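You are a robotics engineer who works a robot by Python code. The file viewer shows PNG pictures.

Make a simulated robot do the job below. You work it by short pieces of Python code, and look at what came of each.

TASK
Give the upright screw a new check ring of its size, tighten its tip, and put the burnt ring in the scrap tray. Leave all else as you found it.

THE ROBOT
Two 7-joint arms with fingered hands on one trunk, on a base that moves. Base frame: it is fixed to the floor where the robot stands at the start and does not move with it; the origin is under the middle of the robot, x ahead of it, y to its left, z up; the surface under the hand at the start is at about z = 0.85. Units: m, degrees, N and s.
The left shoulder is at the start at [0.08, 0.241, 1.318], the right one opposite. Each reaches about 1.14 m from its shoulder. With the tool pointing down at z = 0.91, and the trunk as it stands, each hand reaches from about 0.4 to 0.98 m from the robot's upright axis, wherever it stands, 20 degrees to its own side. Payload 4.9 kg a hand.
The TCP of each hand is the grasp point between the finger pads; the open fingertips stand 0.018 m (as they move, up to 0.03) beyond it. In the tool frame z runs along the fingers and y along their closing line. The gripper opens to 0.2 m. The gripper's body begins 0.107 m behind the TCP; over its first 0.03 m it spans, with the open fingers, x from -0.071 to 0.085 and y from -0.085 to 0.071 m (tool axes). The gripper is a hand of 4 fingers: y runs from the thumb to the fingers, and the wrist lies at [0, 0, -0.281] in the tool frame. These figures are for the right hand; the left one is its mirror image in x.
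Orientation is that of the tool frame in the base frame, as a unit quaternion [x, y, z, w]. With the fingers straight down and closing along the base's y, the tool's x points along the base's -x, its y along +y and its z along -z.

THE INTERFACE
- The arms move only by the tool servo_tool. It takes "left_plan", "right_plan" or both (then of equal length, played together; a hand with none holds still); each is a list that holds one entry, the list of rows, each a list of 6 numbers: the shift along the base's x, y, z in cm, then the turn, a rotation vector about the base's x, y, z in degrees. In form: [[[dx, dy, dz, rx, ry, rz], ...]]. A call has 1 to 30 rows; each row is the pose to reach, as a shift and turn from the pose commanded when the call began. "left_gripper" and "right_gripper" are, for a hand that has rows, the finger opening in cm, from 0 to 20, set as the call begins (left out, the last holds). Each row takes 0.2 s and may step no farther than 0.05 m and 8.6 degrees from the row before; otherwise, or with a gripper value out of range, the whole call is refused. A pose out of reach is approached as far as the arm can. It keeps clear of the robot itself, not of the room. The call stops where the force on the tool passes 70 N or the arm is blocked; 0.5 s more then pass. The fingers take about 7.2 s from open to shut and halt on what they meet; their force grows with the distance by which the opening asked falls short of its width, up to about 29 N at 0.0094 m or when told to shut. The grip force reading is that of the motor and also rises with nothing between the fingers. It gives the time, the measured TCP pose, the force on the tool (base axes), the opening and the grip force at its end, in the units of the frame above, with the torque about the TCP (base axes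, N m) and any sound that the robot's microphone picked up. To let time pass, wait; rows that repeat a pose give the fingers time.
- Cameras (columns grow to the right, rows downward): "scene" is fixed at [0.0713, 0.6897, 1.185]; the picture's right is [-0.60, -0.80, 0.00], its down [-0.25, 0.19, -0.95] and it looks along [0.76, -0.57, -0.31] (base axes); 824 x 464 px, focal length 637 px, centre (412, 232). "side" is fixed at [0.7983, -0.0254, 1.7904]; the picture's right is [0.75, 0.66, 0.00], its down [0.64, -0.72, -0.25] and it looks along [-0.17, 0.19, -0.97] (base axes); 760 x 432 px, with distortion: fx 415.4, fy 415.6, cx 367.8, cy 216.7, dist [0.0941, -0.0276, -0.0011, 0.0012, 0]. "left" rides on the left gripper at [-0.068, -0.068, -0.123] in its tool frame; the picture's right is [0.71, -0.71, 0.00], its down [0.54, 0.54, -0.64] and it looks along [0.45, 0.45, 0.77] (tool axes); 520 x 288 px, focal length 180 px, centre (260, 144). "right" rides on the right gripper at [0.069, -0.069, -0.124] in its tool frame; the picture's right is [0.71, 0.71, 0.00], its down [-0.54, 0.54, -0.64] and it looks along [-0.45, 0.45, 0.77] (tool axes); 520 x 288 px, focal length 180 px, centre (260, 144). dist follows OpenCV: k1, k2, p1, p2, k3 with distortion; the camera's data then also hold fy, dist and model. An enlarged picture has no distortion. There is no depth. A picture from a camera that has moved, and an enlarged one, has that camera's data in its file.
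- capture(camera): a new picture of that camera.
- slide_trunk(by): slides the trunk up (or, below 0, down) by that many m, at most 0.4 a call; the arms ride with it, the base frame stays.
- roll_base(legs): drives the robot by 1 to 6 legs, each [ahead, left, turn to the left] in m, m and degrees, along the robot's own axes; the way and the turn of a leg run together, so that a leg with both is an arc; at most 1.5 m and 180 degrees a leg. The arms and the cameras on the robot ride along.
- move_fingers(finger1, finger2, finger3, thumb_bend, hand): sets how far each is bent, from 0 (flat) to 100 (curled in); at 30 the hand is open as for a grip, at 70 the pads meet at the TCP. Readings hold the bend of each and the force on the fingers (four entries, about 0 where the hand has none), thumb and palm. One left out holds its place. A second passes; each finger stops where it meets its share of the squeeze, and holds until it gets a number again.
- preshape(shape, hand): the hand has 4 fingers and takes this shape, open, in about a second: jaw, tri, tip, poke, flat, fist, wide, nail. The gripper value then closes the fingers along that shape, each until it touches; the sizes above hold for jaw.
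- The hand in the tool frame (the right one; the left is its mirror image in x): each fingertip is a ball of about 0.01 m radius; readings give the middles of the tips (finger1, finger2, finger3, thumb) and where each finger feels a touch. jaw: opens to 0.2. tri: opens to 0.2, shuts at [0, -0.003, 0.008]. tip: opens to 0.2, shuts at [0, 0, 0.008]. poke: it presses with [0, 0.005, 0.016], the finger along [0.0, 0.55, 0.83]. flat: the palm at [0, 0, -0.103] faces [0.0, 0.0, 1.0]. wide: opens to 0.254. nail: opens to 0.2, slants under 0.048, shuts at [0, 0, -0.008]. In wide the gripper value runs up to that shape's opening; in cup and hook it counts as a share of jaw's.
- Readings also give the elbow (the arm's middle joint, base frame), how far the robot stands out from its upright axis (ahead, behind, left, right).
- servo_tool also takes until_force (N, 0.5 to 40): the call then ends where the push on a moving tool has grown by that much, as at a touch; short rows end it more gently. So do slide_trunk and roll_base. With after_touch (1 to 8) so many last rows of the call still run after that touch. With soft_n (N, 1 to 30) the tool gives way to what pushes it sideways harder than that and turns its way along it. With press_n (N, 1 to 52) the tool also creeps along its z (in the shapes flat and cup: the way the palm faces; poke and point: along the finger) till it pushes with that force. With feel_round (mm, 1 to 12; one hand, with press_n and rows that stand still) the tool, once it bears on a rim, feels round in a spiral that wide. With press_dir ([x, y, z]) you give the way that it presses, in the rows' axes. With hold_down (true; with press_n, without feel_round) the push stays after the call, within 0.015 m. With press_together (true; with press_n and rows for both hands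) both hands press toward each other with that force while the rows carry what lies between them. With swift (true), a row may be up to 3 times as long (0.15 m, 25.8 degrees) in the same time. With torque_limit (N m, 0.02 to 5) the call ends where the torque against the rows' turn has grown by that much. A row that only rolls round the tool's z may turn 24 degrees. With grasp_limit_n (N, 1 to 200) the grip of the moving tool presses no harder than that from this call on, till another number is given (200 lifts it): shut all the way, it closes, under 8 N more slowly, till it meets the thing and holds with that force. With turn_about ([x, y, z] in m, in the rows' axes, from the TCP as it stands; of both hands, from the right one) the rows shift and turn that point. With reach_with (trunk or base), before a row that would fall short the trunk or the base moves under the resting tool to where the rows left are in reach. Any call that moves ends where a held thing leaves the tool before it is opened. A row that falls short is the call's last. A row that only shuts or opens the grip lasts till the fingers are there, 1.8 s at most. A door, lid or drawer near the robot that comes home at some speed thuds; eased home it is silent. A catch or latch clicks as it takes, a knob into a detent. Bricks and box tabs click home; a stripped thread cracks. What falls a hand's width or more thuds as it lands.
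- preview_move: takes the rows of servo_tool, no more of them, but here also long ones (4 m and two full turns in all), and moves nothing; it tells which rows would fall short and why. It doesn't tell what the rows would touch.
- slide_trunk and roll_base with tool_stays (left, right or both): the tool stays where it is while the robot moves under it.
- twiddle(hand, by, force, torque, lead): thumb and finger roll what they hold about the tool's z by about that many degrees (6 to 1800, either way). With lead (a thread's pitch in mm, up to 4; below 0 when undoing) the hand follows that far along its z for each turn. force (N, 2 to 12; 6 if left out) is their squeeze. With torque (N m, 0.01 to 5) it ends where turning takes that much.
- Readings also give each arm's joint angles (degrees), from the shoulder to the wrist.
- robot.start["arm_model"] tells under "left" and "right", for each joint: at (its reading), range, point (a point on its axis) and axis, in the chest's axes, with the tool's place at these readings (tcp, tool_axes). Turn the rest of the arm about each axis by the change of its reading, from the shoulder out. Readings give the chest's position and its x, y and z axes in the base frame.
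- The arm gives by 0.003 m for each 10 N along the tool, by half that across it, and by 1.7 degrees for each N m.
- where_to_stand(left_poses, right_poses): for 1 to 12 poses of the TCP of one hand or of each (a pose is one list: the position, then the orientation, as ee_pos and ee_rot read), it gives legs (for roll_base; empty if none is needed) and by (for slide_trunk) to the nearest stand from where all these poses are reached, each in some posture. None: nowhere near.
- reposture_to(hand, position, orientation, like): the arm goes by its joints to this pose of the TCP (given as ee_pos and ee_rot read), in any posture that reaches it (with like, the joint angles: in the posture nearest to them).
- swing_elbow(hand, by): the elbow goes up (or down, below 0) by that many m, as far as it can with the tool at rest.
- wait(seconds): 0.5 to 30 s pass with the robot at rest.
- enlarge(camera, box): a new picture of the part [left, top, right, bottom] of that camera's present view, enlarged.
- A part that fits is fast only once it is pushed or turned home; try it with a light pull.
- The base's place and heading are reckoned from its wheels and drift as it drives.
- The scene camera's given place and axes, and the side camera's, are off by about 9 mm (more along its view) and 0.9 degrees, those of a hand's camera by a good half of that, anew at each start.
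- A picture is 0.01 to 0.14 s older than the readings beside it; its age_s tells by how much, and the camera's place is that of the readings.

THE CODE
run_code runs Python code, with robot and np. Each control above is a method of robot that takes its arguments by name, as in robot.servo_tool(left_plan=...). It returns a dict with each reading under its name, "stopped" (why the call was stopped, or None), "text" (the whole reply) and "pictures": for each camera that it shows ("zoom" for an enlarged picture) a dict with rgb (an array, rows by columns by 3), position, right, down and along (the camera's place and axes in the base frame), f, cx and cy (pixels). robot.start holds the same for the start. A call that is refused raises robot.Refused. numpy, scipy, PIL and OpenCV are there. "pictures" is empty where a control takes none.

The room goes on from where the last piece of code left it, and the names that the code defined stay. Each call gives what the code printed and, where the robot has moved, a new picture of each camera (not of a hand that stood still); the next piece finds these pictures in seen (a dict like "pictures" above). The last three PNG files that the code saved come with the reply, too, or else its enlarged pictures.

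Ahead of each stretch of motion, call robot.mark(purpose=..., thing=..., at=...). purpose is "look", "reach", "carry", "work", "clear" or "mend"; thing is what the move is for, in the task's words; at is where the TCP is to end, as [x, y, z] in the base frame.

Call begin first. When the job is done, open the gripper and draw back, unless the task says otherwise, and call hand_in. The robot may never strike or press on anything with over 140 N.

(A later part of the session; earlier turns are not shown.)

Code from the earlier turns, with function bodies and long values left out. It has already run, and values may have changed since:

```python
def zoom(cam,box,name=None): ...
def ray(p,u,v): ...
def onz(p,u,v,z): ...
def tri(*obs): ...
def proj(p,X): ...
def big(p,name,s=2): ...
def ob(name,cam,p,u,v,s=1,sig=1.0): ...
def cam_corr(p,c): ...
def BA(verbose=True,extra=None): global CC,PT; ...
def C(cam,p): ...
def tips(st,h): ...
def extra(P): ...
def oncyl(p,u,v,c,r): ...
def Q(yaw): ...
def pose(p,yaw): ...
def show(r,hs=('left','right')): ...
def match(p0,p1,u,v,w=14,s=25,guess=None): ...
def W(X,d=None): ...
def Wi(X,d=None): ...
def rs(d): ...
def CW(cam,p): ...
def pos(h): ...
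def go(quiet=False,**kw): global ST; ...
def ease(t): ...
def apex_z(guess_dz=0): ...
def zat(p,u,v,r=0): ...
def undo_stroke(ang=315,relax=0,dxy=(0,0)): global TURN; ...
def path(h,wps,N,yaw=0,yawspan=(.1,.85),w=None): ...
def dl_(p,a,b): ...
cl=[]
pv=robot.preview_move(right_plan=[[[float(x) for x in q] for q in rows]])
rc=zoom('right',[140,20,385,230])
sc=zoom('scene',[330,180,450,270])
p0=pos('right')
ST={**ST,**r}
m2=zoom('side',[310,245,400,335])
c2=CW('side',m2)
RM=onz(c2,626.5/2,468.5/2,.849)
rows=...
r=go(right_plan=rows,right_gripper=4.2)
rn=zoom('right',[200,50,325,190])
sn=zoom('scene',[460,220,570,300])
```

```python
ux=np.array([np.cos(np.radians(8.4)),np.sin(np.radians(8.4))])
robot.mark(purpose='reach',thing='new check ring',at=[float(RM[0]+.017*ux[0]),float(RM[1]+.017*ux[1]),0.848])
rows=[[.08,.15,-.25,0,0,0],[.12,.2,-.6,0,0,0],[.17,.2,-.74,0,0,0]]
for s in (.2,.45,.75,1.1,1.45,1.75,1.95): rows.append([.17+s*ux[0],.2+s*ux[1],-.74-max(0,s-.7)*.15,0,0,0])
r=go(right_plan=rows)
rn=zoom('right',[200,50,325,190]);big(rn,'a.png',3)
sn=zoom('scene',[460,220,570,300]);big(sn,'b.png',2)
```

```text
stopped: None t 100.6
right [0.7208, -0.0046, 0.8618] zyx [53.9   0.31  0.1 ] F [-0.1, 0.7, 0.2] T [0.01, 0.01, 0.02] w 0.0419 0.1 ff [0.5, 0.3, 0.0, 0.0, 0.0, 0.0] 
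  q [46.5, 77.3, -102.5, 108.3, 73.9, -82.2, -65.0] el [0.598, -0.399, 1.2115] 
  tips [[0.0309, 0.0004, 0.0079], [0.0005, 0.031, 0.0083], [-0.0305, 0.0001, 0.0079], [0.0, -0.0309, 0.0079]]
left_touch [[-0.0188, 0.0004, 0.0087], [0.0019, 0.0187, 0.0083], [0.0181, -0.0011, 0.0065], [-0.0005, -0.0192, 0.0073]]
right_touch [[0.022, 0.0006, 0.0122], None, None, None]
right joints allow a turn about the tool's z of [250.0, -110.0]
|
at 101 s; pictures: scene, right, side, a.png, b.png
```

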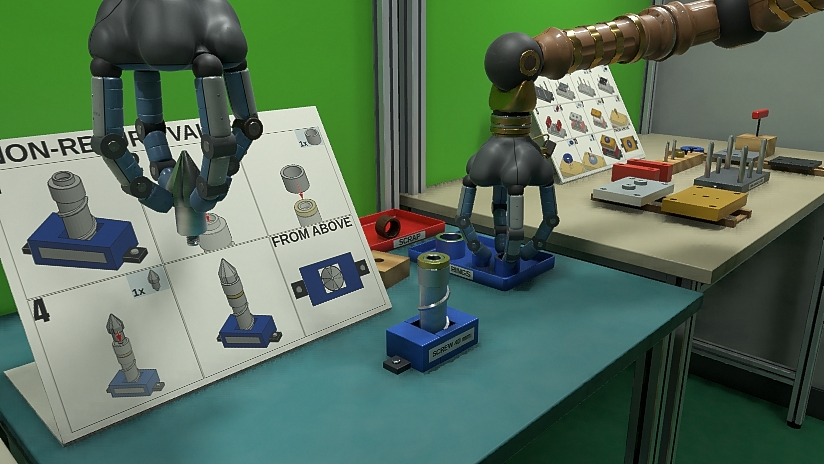

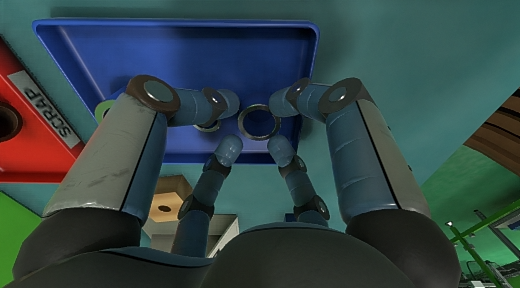

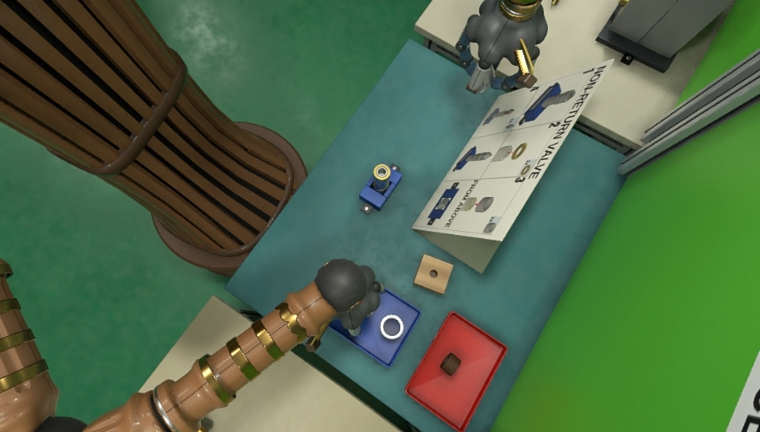

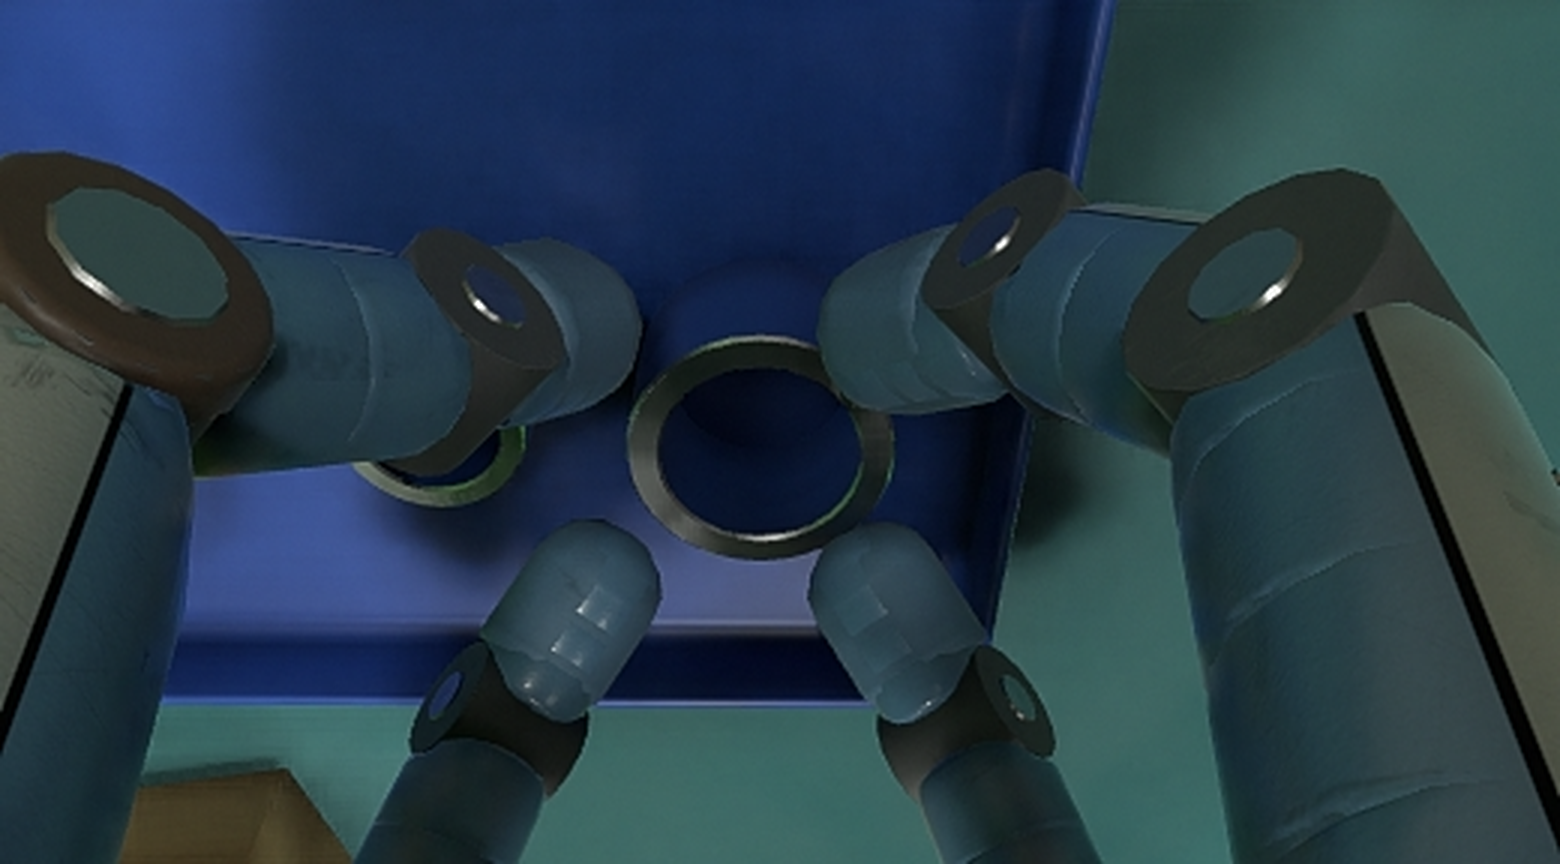

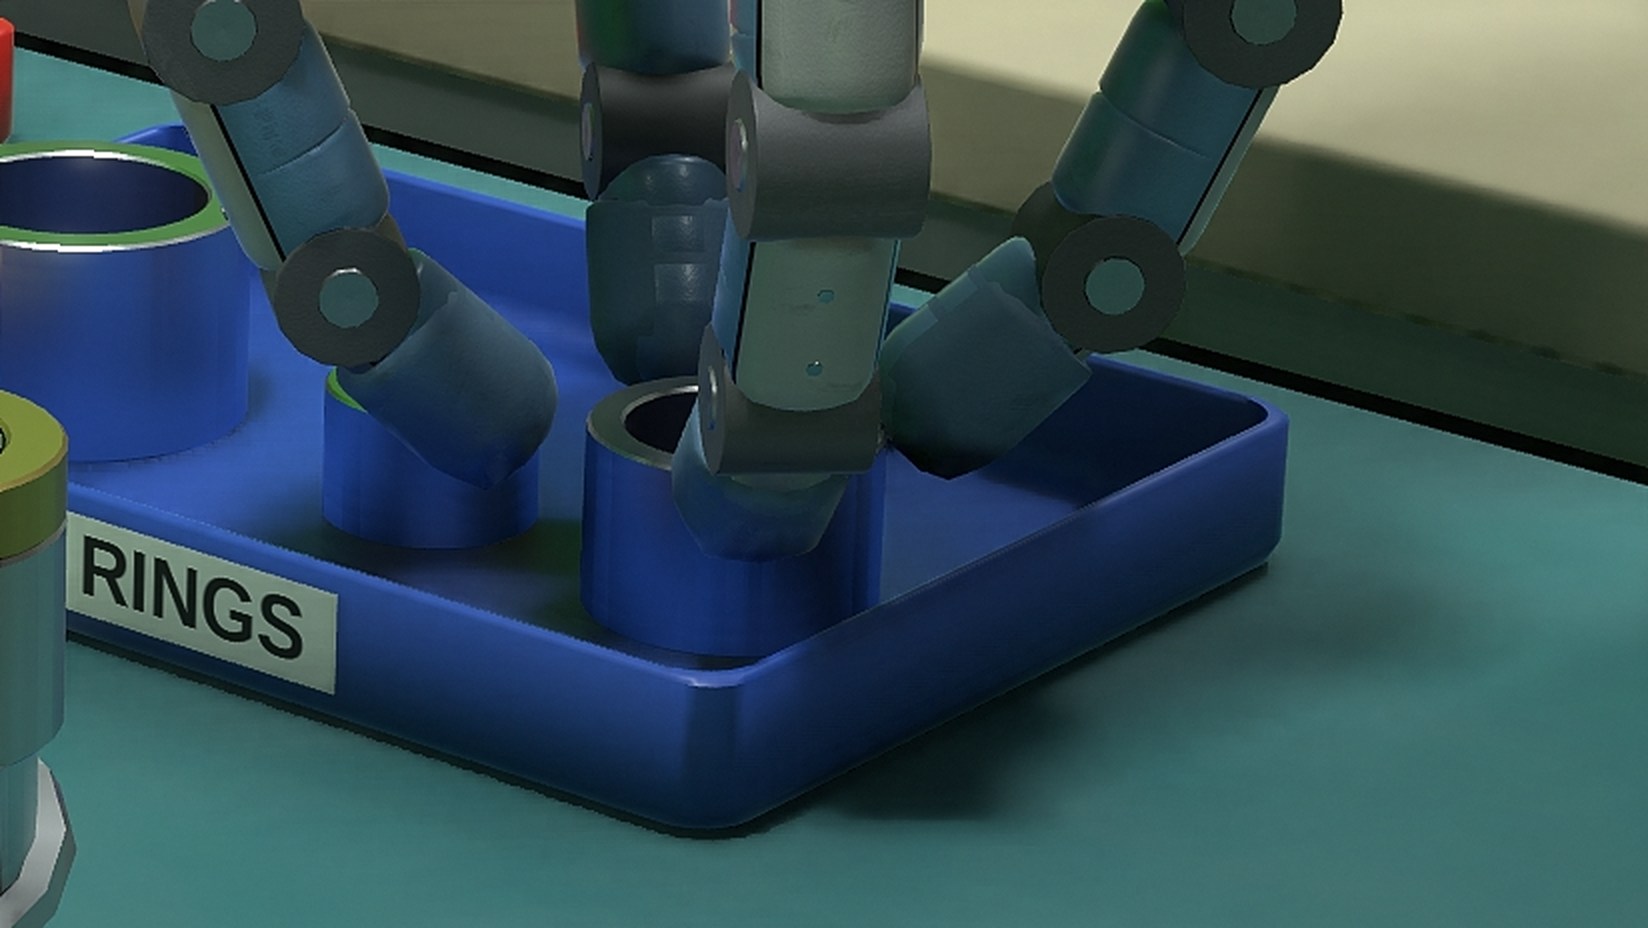

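```python
rows=[[-.34*a*ux[0],-.34*a*ux[1],z,0,0,0] for a,z in ((.6,0),(1,-.25),(1,-.7),(1,-1.15),(1,-1.35))]
r=go(right_plan=rows)
assert max(r['right_finger forces'])<3
r=go(right_plan=[[0]*6]*4,right_gripper=3.1)
GN=dict(ST)
rn=zoom('right',[200,50,325,190]);big(rn,'a.png',3)
sn=zoom('scene',[460,220,570,300]);big(sn,'b.png',2)
```

```text
stopped: None t 102.1
right [0.7188, -0.0045, 0.8484] zyx [53.9   0.31  0.1 ] F [-0.2, -0.5, 0.0] T [0.0, -0.03, 0.01] w 0.0417 0.0 ff [0.1, 0.1, 0.0, 0.1, 0.1, 0.0] 
  q [46.6, 76.3, -103.5, 108.1, 72.6, -81.7, -64.8] el [0.5964, -0.3976, 1.201] 
  tips [[0.0309, 0.0004, 0.0079], [-0.0001, 0.0308, 0.0091], [-0.0305, 0.0001, 0.0079], [0.0, -0.0309, 0.0079]]
left_touch [[-0.0195, 0.001, 0.0083], [0.001, 0.0191, 0.0079], [0.0182, -0.0004, 0.0068], [-0.0011, -0.0186, 0.0071]]
right joints allow a turn about the tool's z of [250.0, -110.0]
| 
stopped: None t 103.8
right [0.7189, -0.0045, 0.8483] zyx [53.9   0.31  0.1 ] F [-0.2, -1.0, -1.2] T [-0.02, -0.01, 0.0] w 0.0372 13.6 ff [11.1, 11.3, 9.6, 0.0, 11.8, 0.0] 
  q [46.6, 76.3, -103.5, 108.1, 72.6, -81.6, -64.8] el [0.5964, -0.3976, 1.201] 
  tips [[0.0279, 0.0003, 0.0065], [-0.0003, 0.0256, 0.008], [-0.0261, -0.0004, 0.0066], [0.0003, -0.026, 0.0072]]
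left_mean force [-0.12, 0.15, -3.78]
left_touch [[-0.0205, 0.0006, 0.0079], [0.0008, 0.0185, 0.0075], [0.0182, -0.001, 0.0061], [-0.0009, -0.0191, 0.0065]]
right_mean force [-0.13, -0.16, 0.04]
right_touch [[0.0208, -0.0007, 0.0068], [-0.0004, 0.0188, 0.007], [-0.0185, 0.0002, 0.006], [0.0005, -0.0189, 0.0065]]
right joints allow a turn about the tool's z of [250.0, -110.0]
|
at 104 s; pictures: scene, right, side, a.png, b.png
```

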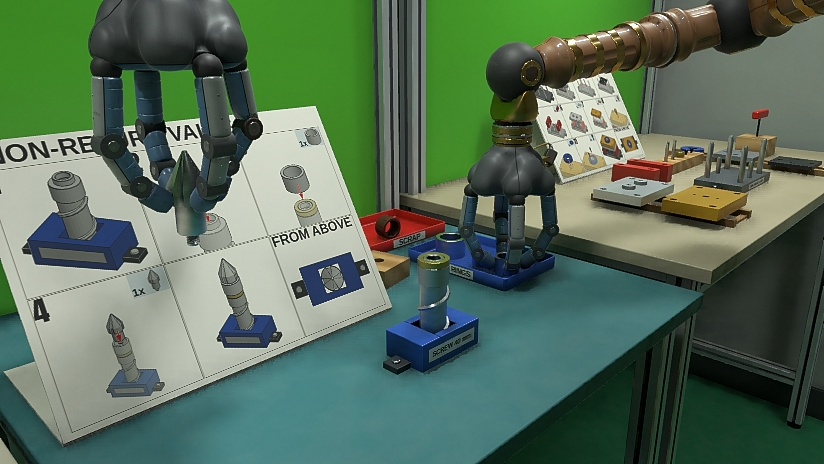

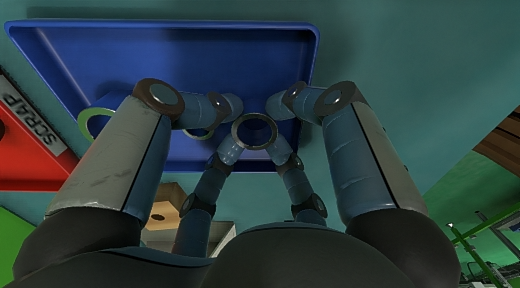

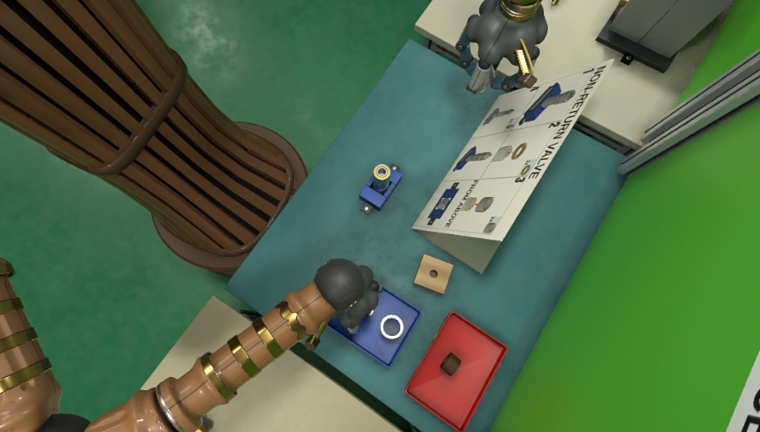

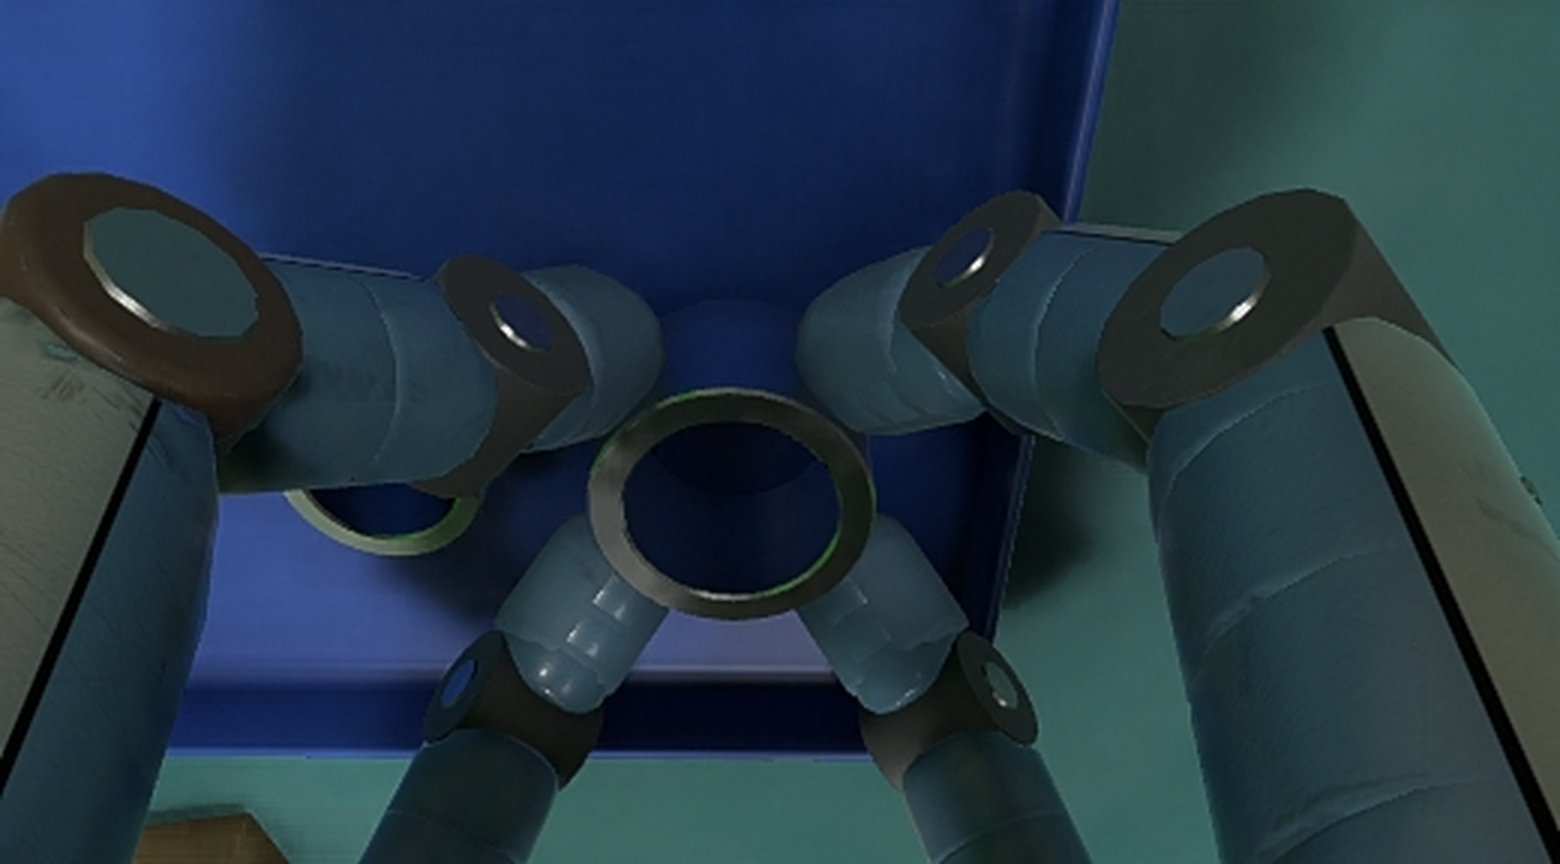

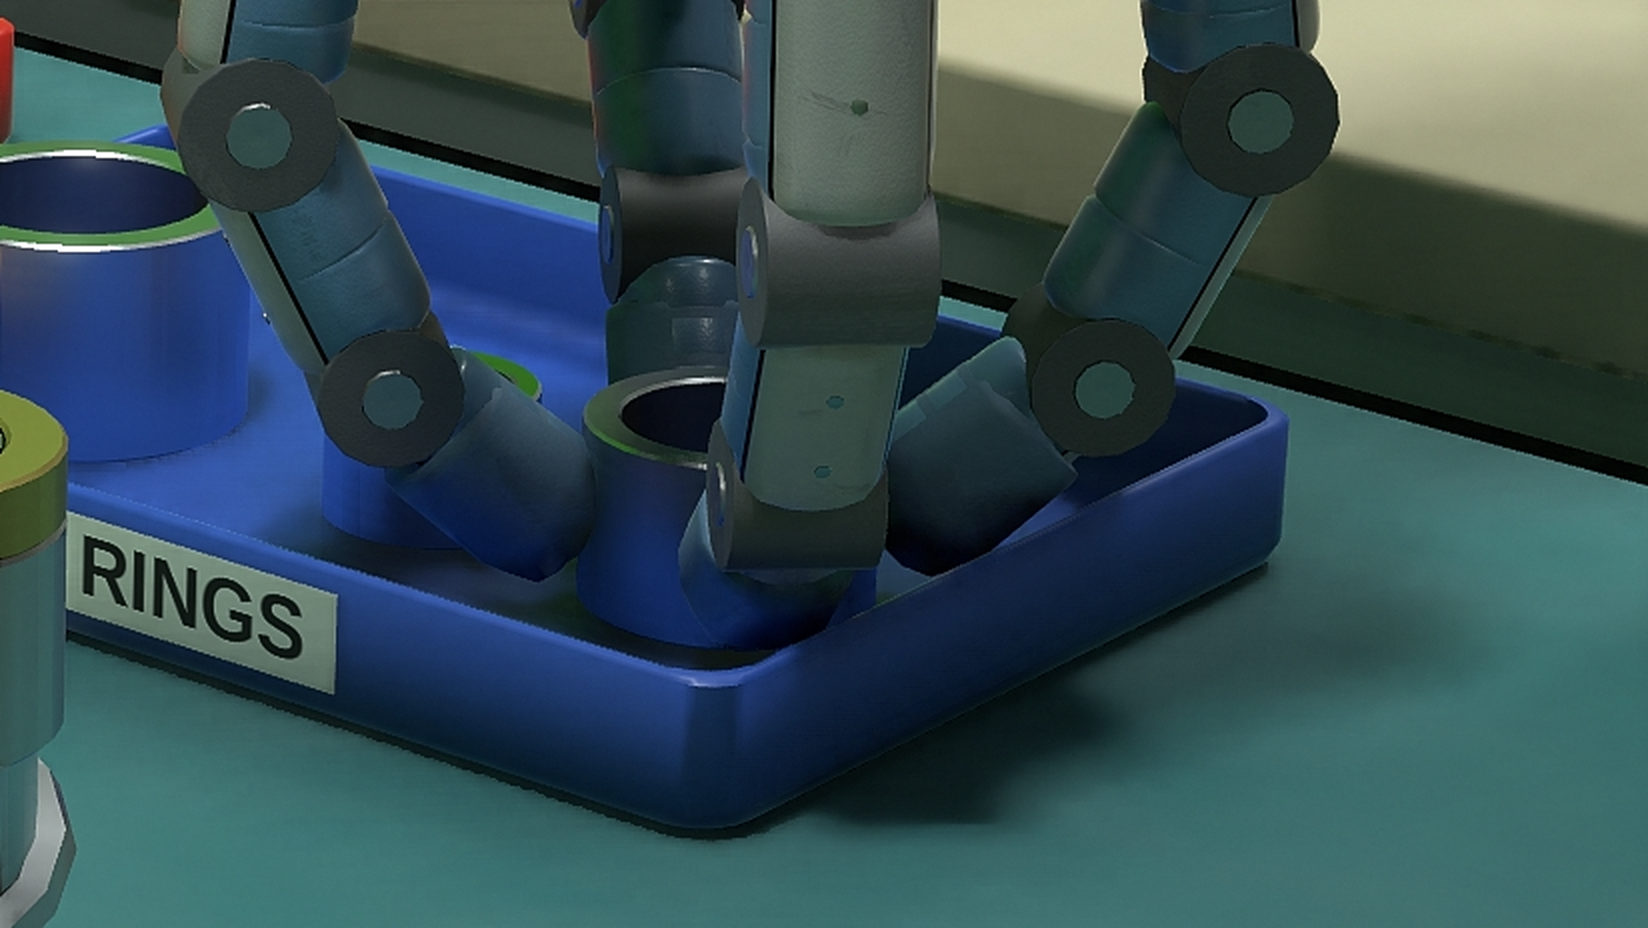

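```python
robot.mark(purpose='carry',thing='new check ring',at=[0.6015,0.243,0.962])
r=go(right_plan=[[0,0,3*ease(t),0,0,0] for t in np.linspace(0,1,7)[1:]])
rn2=zoom('right',[200,50,325,190]);big(rn2,'a.png',3)
sn2=zoom('scene',[460,200,570,280]);big(sn2,'b.png',2)
```

```text
stopped: None t 105.5
right [0.7183, -0.0049, 0.8772] zyx [53.9   0.31  0.1 ] F [0.2, -0.3, -1.4] T [-0.01, 0.04, -0.01] w 0.0372 20.0 ff [16.2, 16.8, 15.8, 0.0, 17.1, 0.1] 
  q [46.8, 77.8, -101.1, 109.6, 74.7, -83.6, -64.4] el [0.5991, -0.4007, 1.2126] 
  tips [[0.0279, 0.0003, 0.0065], [-0.0003, 0.0256, 0.0067], [-0.0251, 0.0, 0.0068], [0.0003, -0.026, 0.0072]]
left_touch [[-0.0188, 0.0003, 0.0073], [0.0014, 0.0199, 0.0084], [0.0178, -0.0011, 0.0072], [-0.0008, -0.0186, 0.0069]]
right_touch [[0.0192, -0.0002, 0.0071], [-0.0001, 0.0189, 0.007], [-0.0187, -0.0005, 0.0072], [0.0001, -0.0191, 0.0072]]
right joints allow a turn about the tool's z of [250.0, -110.0]
|
at 105 s; pictures: scene, right, side, a.png, b.png
```

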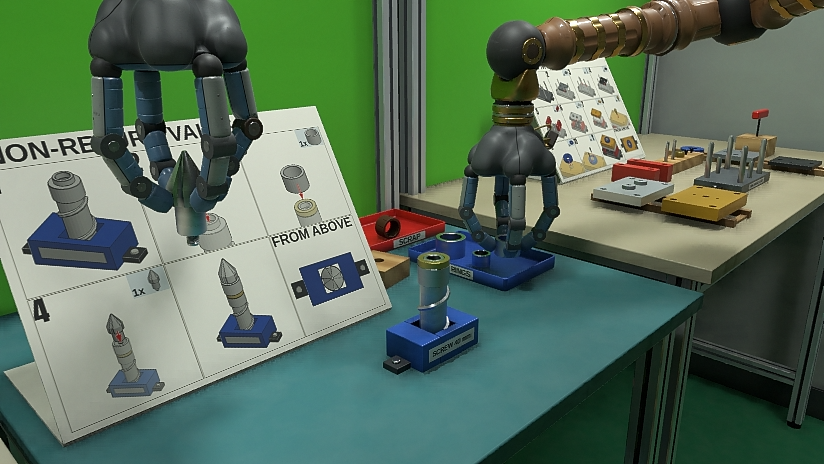

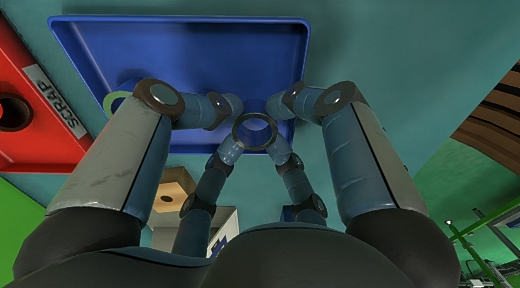

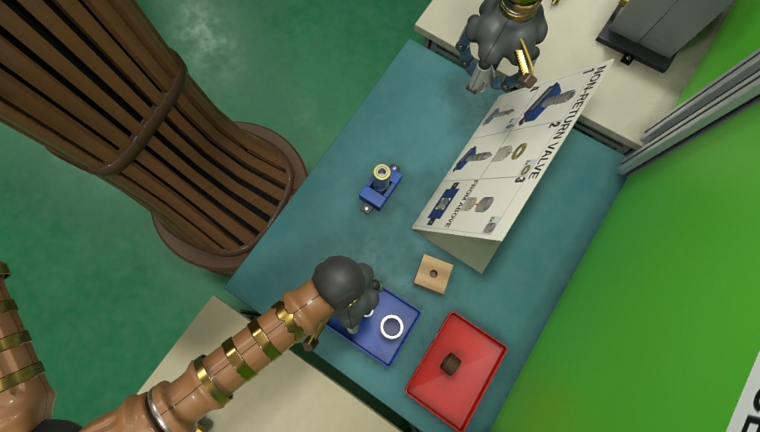

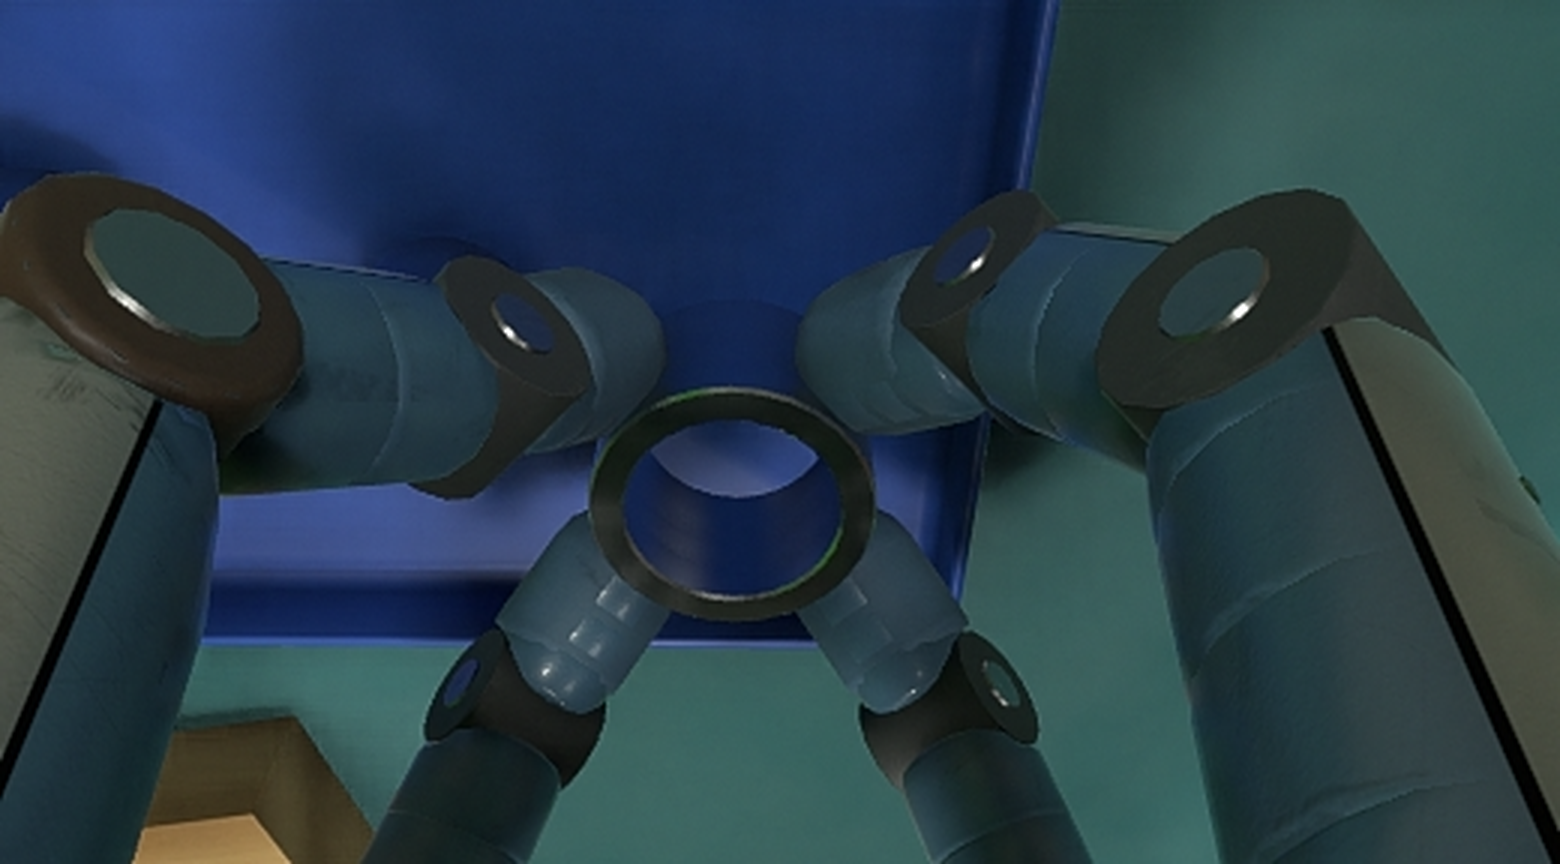

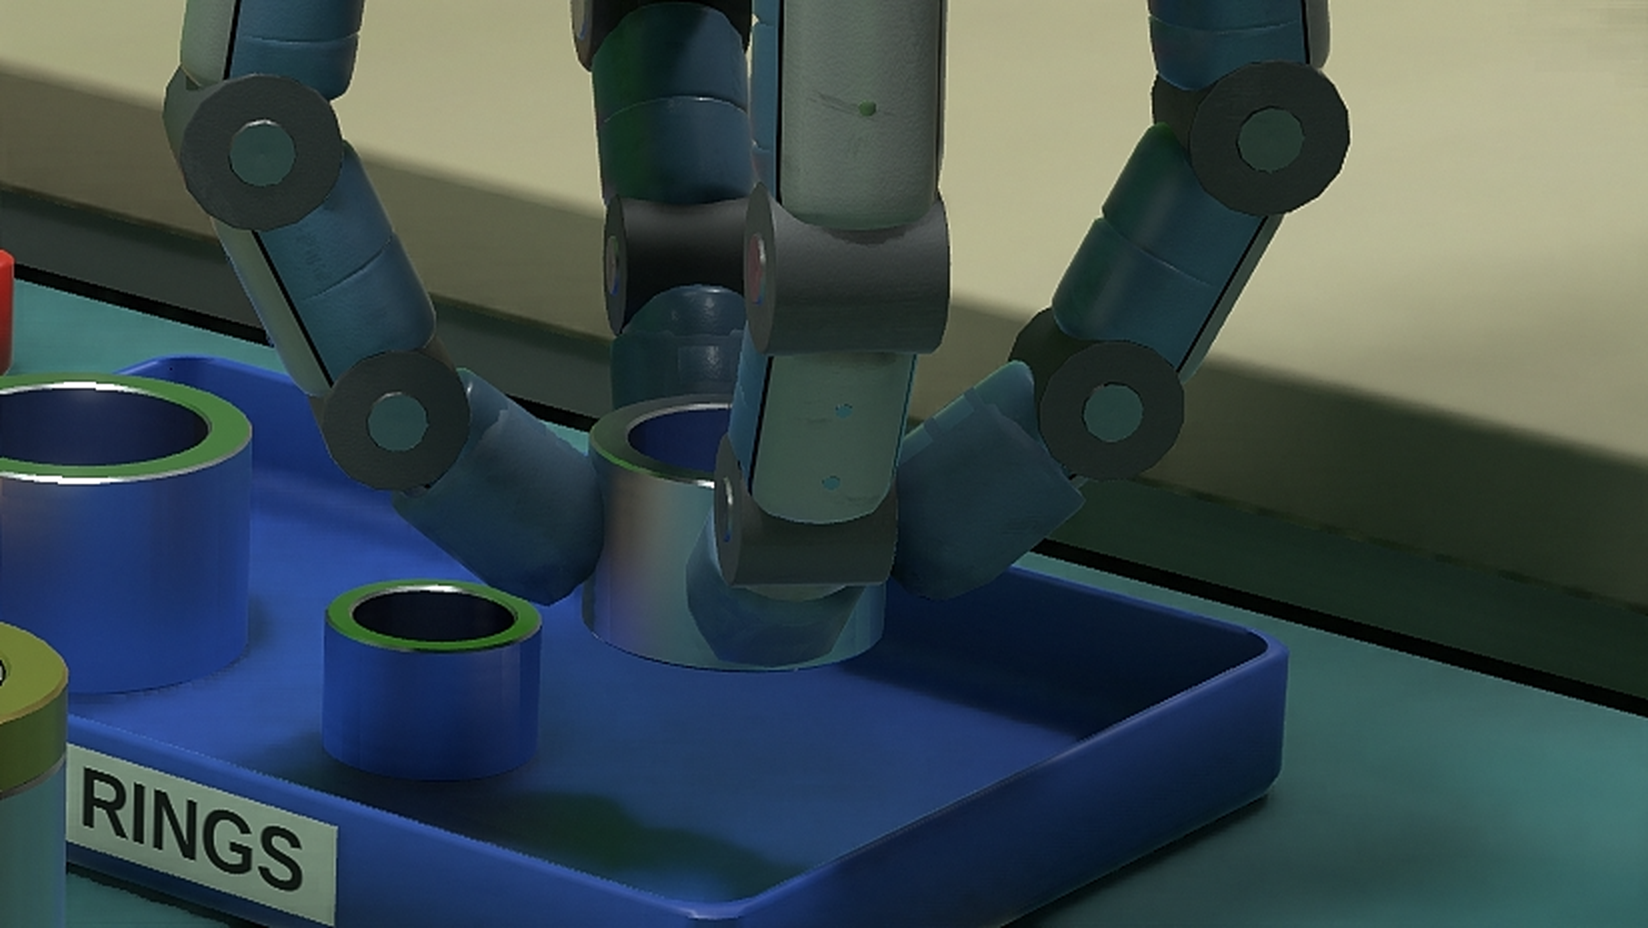

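```python
rows=path('right',[[.685,.07,.93],[.625,.18,.982],[.602,.2435,.982],[.602,.2435,.967]],22,yaw=7-53.9,yawspan=(0.05,.8),w=[1,1,1.2,3])
r=go(right_plan=rows)
rp=zoom('right',[215,65,300,160]);big(rp,'a.png',3)
sp=zoom('scene',[390,210,480,290]);big(sp,'b.png',2)
```

```text
stopped: None t 110.4
right [0.6009, 0.2446, 0.9671] zyx [ 7.    0.11 -0.12] F [0.1, -0.6, -1.4] T [0.01, 0.03, -0.01] w 0.0372 19.5 ff [16.7, 16.3, 15.4, 0.1, 17.7, 0.0] 
  q [15.7, 78.9, -89.1, 104.3, 79.3, -93.5, 5.8] el [0.6513, -0.1723, 1.2317] 
  tips [[0.0279, 0.0003, 0.0065], [-0.0003, 0.0256, 0.0067], [-0.0251, 0.0, 0.0068], [0.0003, -0.026, 0.0072]]
left_touch [[-0.0191, 0.0009, 0.0074], [0.0014, 0.0189, 0.0086], [0.0177, -0.0017, 0.0075], [-0.0005, -0.0191, 0.007]]
right_touch [[0.0205, -0.0001, 0.0069], [0.0001, 0.02, 0.0076], [-0.0193, 0.0001, 0.0068], [0.0003, -0.0189, 0.0078]]
right joints allow a turn about the tool's z of [170.0, -170.0]
|
at 110 s; pictures: scene, right, side, a.png, b.png
```

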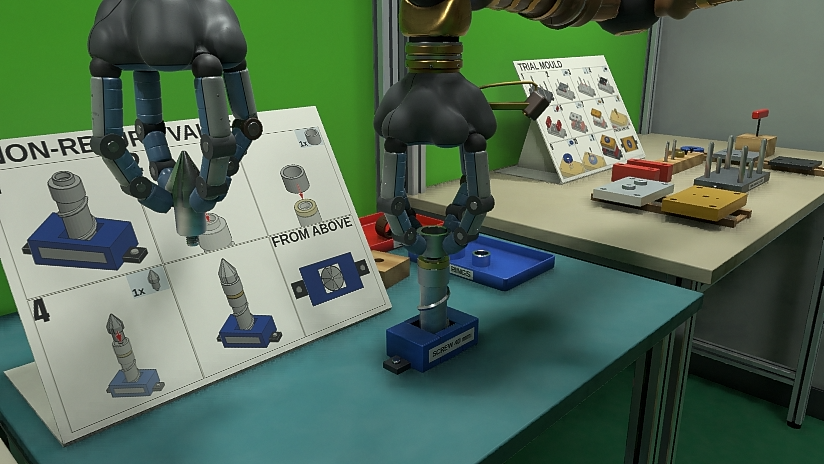

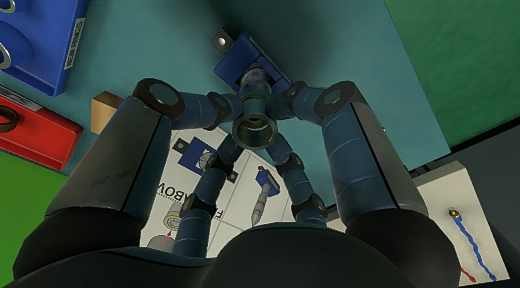

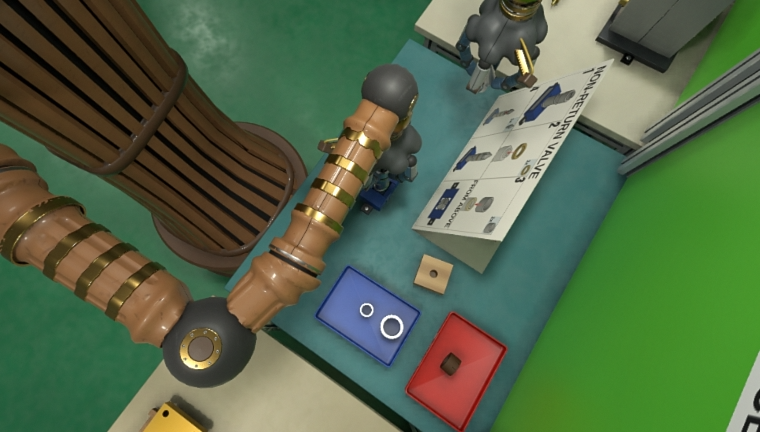

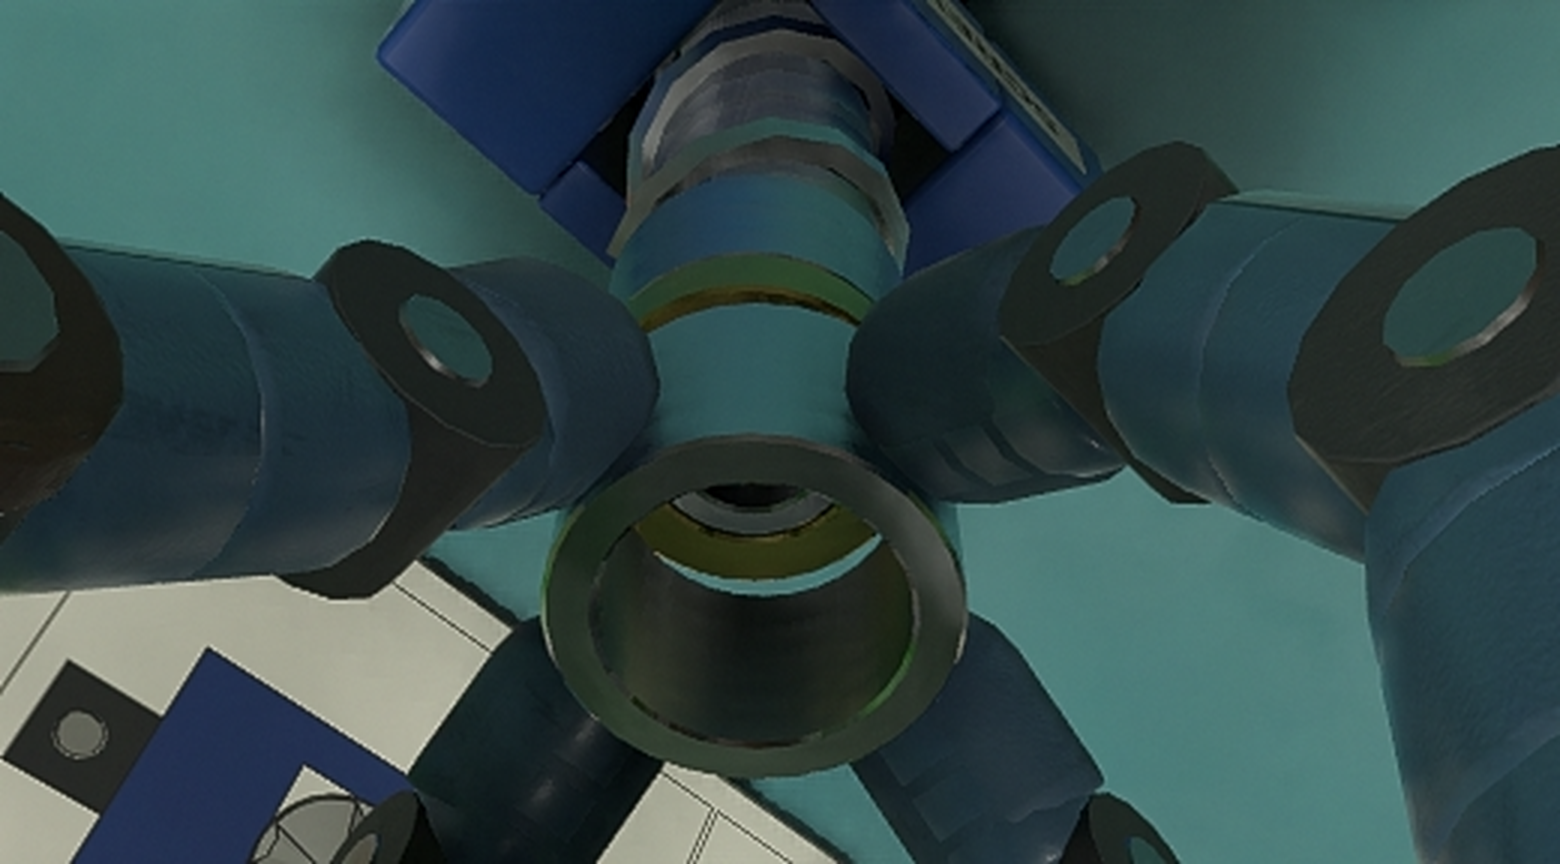

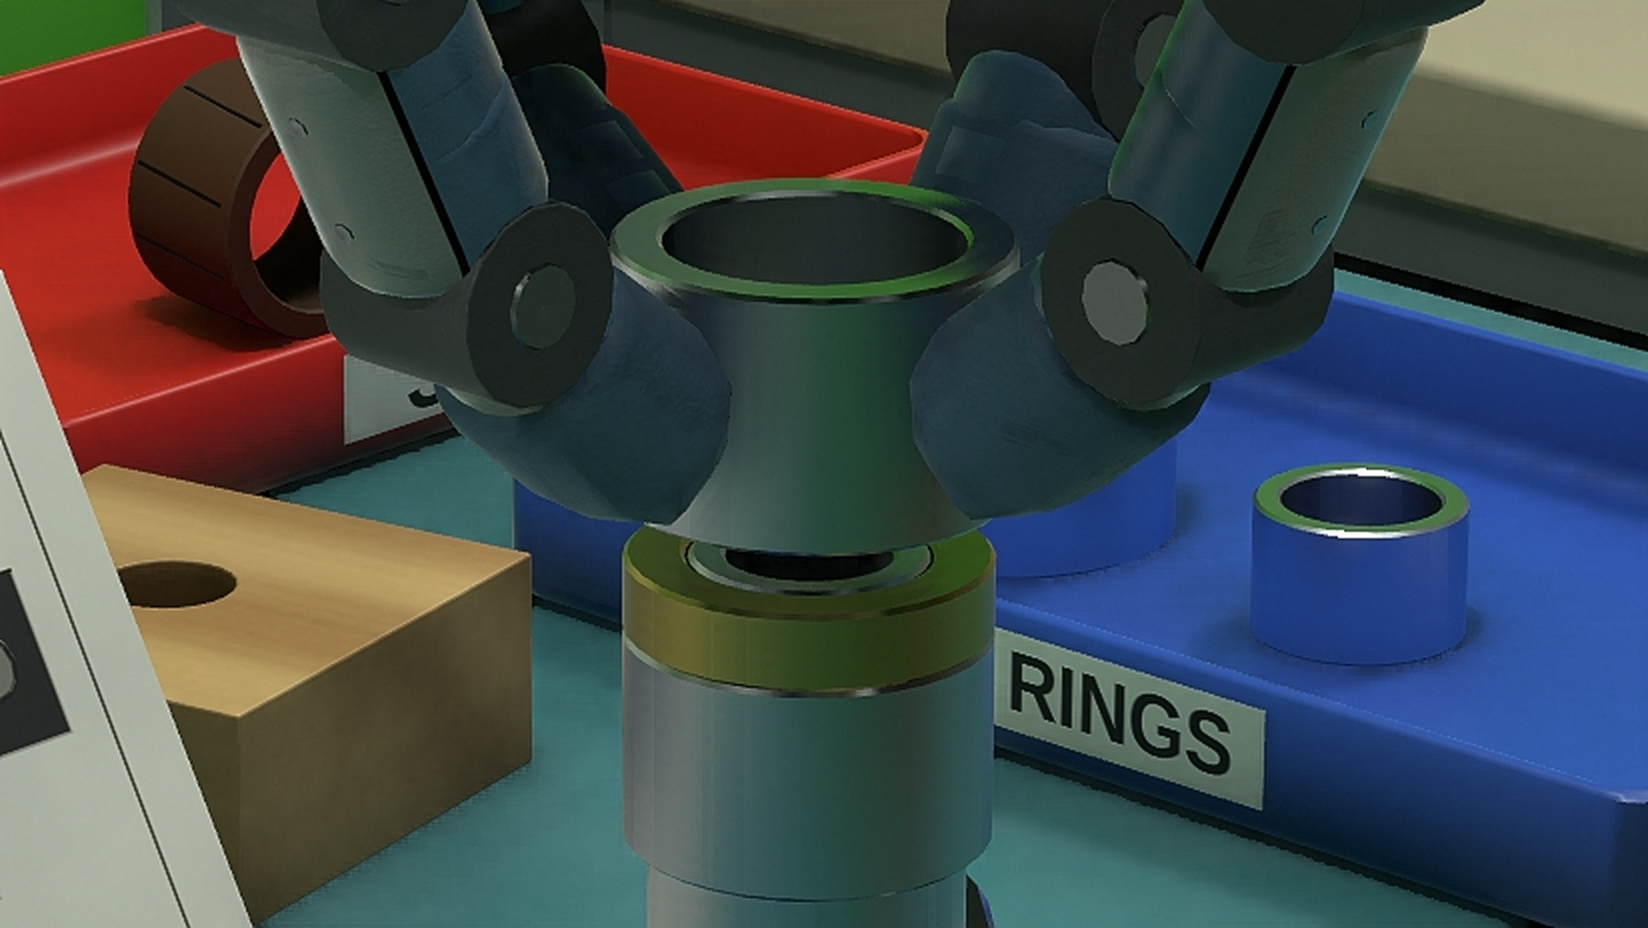

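```python
r=go(right_plan=[[0.01,0.02,-z,0,0,0] for z in (.25,.45,.58,.68,.76,.84,.92,1.0)],until_force=2.5)
sp=zoom('scene',[390,210,480,290]);big(sp,'b.png',2)
rp=zoom('right',[215,65,300,160]);big(rp,'a.png',3)
```

```text
stopped: stopped in row 7 (right hand): the force on the tool changed by as much as was asked; the commanded pose now lies on the row's line, as far along as the tool got t 112.3
right [0.6016, 0.2451, 0.9611] zyx [ 6.54  0.22 -0.13] F [0.8, -0.3, -0.5] T [-0.02, -0.02, 0.01] w 0.0372 18.9 ff [16.8, 16.4, 15.5, 0.0, 18.1, 0.0] 
  q [15.5, 78.3, -89.5, 104.0, 78.7, -93.3, 6.2] el [0.646, -0.1703, 1.229] 
  tips [[0.0279, 0.0003, 0.0065], [-0.0003, 0.0256, 0.0067], [-0.0251, 0.0, 0.0068], [0.0003, -0.026, 0.0072]]
left_touch [[-0.0183, 0.0011, 0.0081], [0.0009, 0.019, 0.0067], [0.0181, -0.0011, 0.0073], [-0.0008, -0.0189, 0.0074]]
right_touch [[0.0204, -0.0004, 0.0069], [0.0, 0.0185, 0.0073], [-0.0192, 0.0, 0.0073], [-0.0002, -0.0203, 0.007]]
right joints allow a turn about the tool's z of [170.0, -170.0]
stopped in row 7 (right hand) the force on the tool changed by as much as was asked; the commanded pose now lies on the row's line, as far along as the tool got
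|
at 112 s; pictures: scene, right, side, b.png, a.png
```

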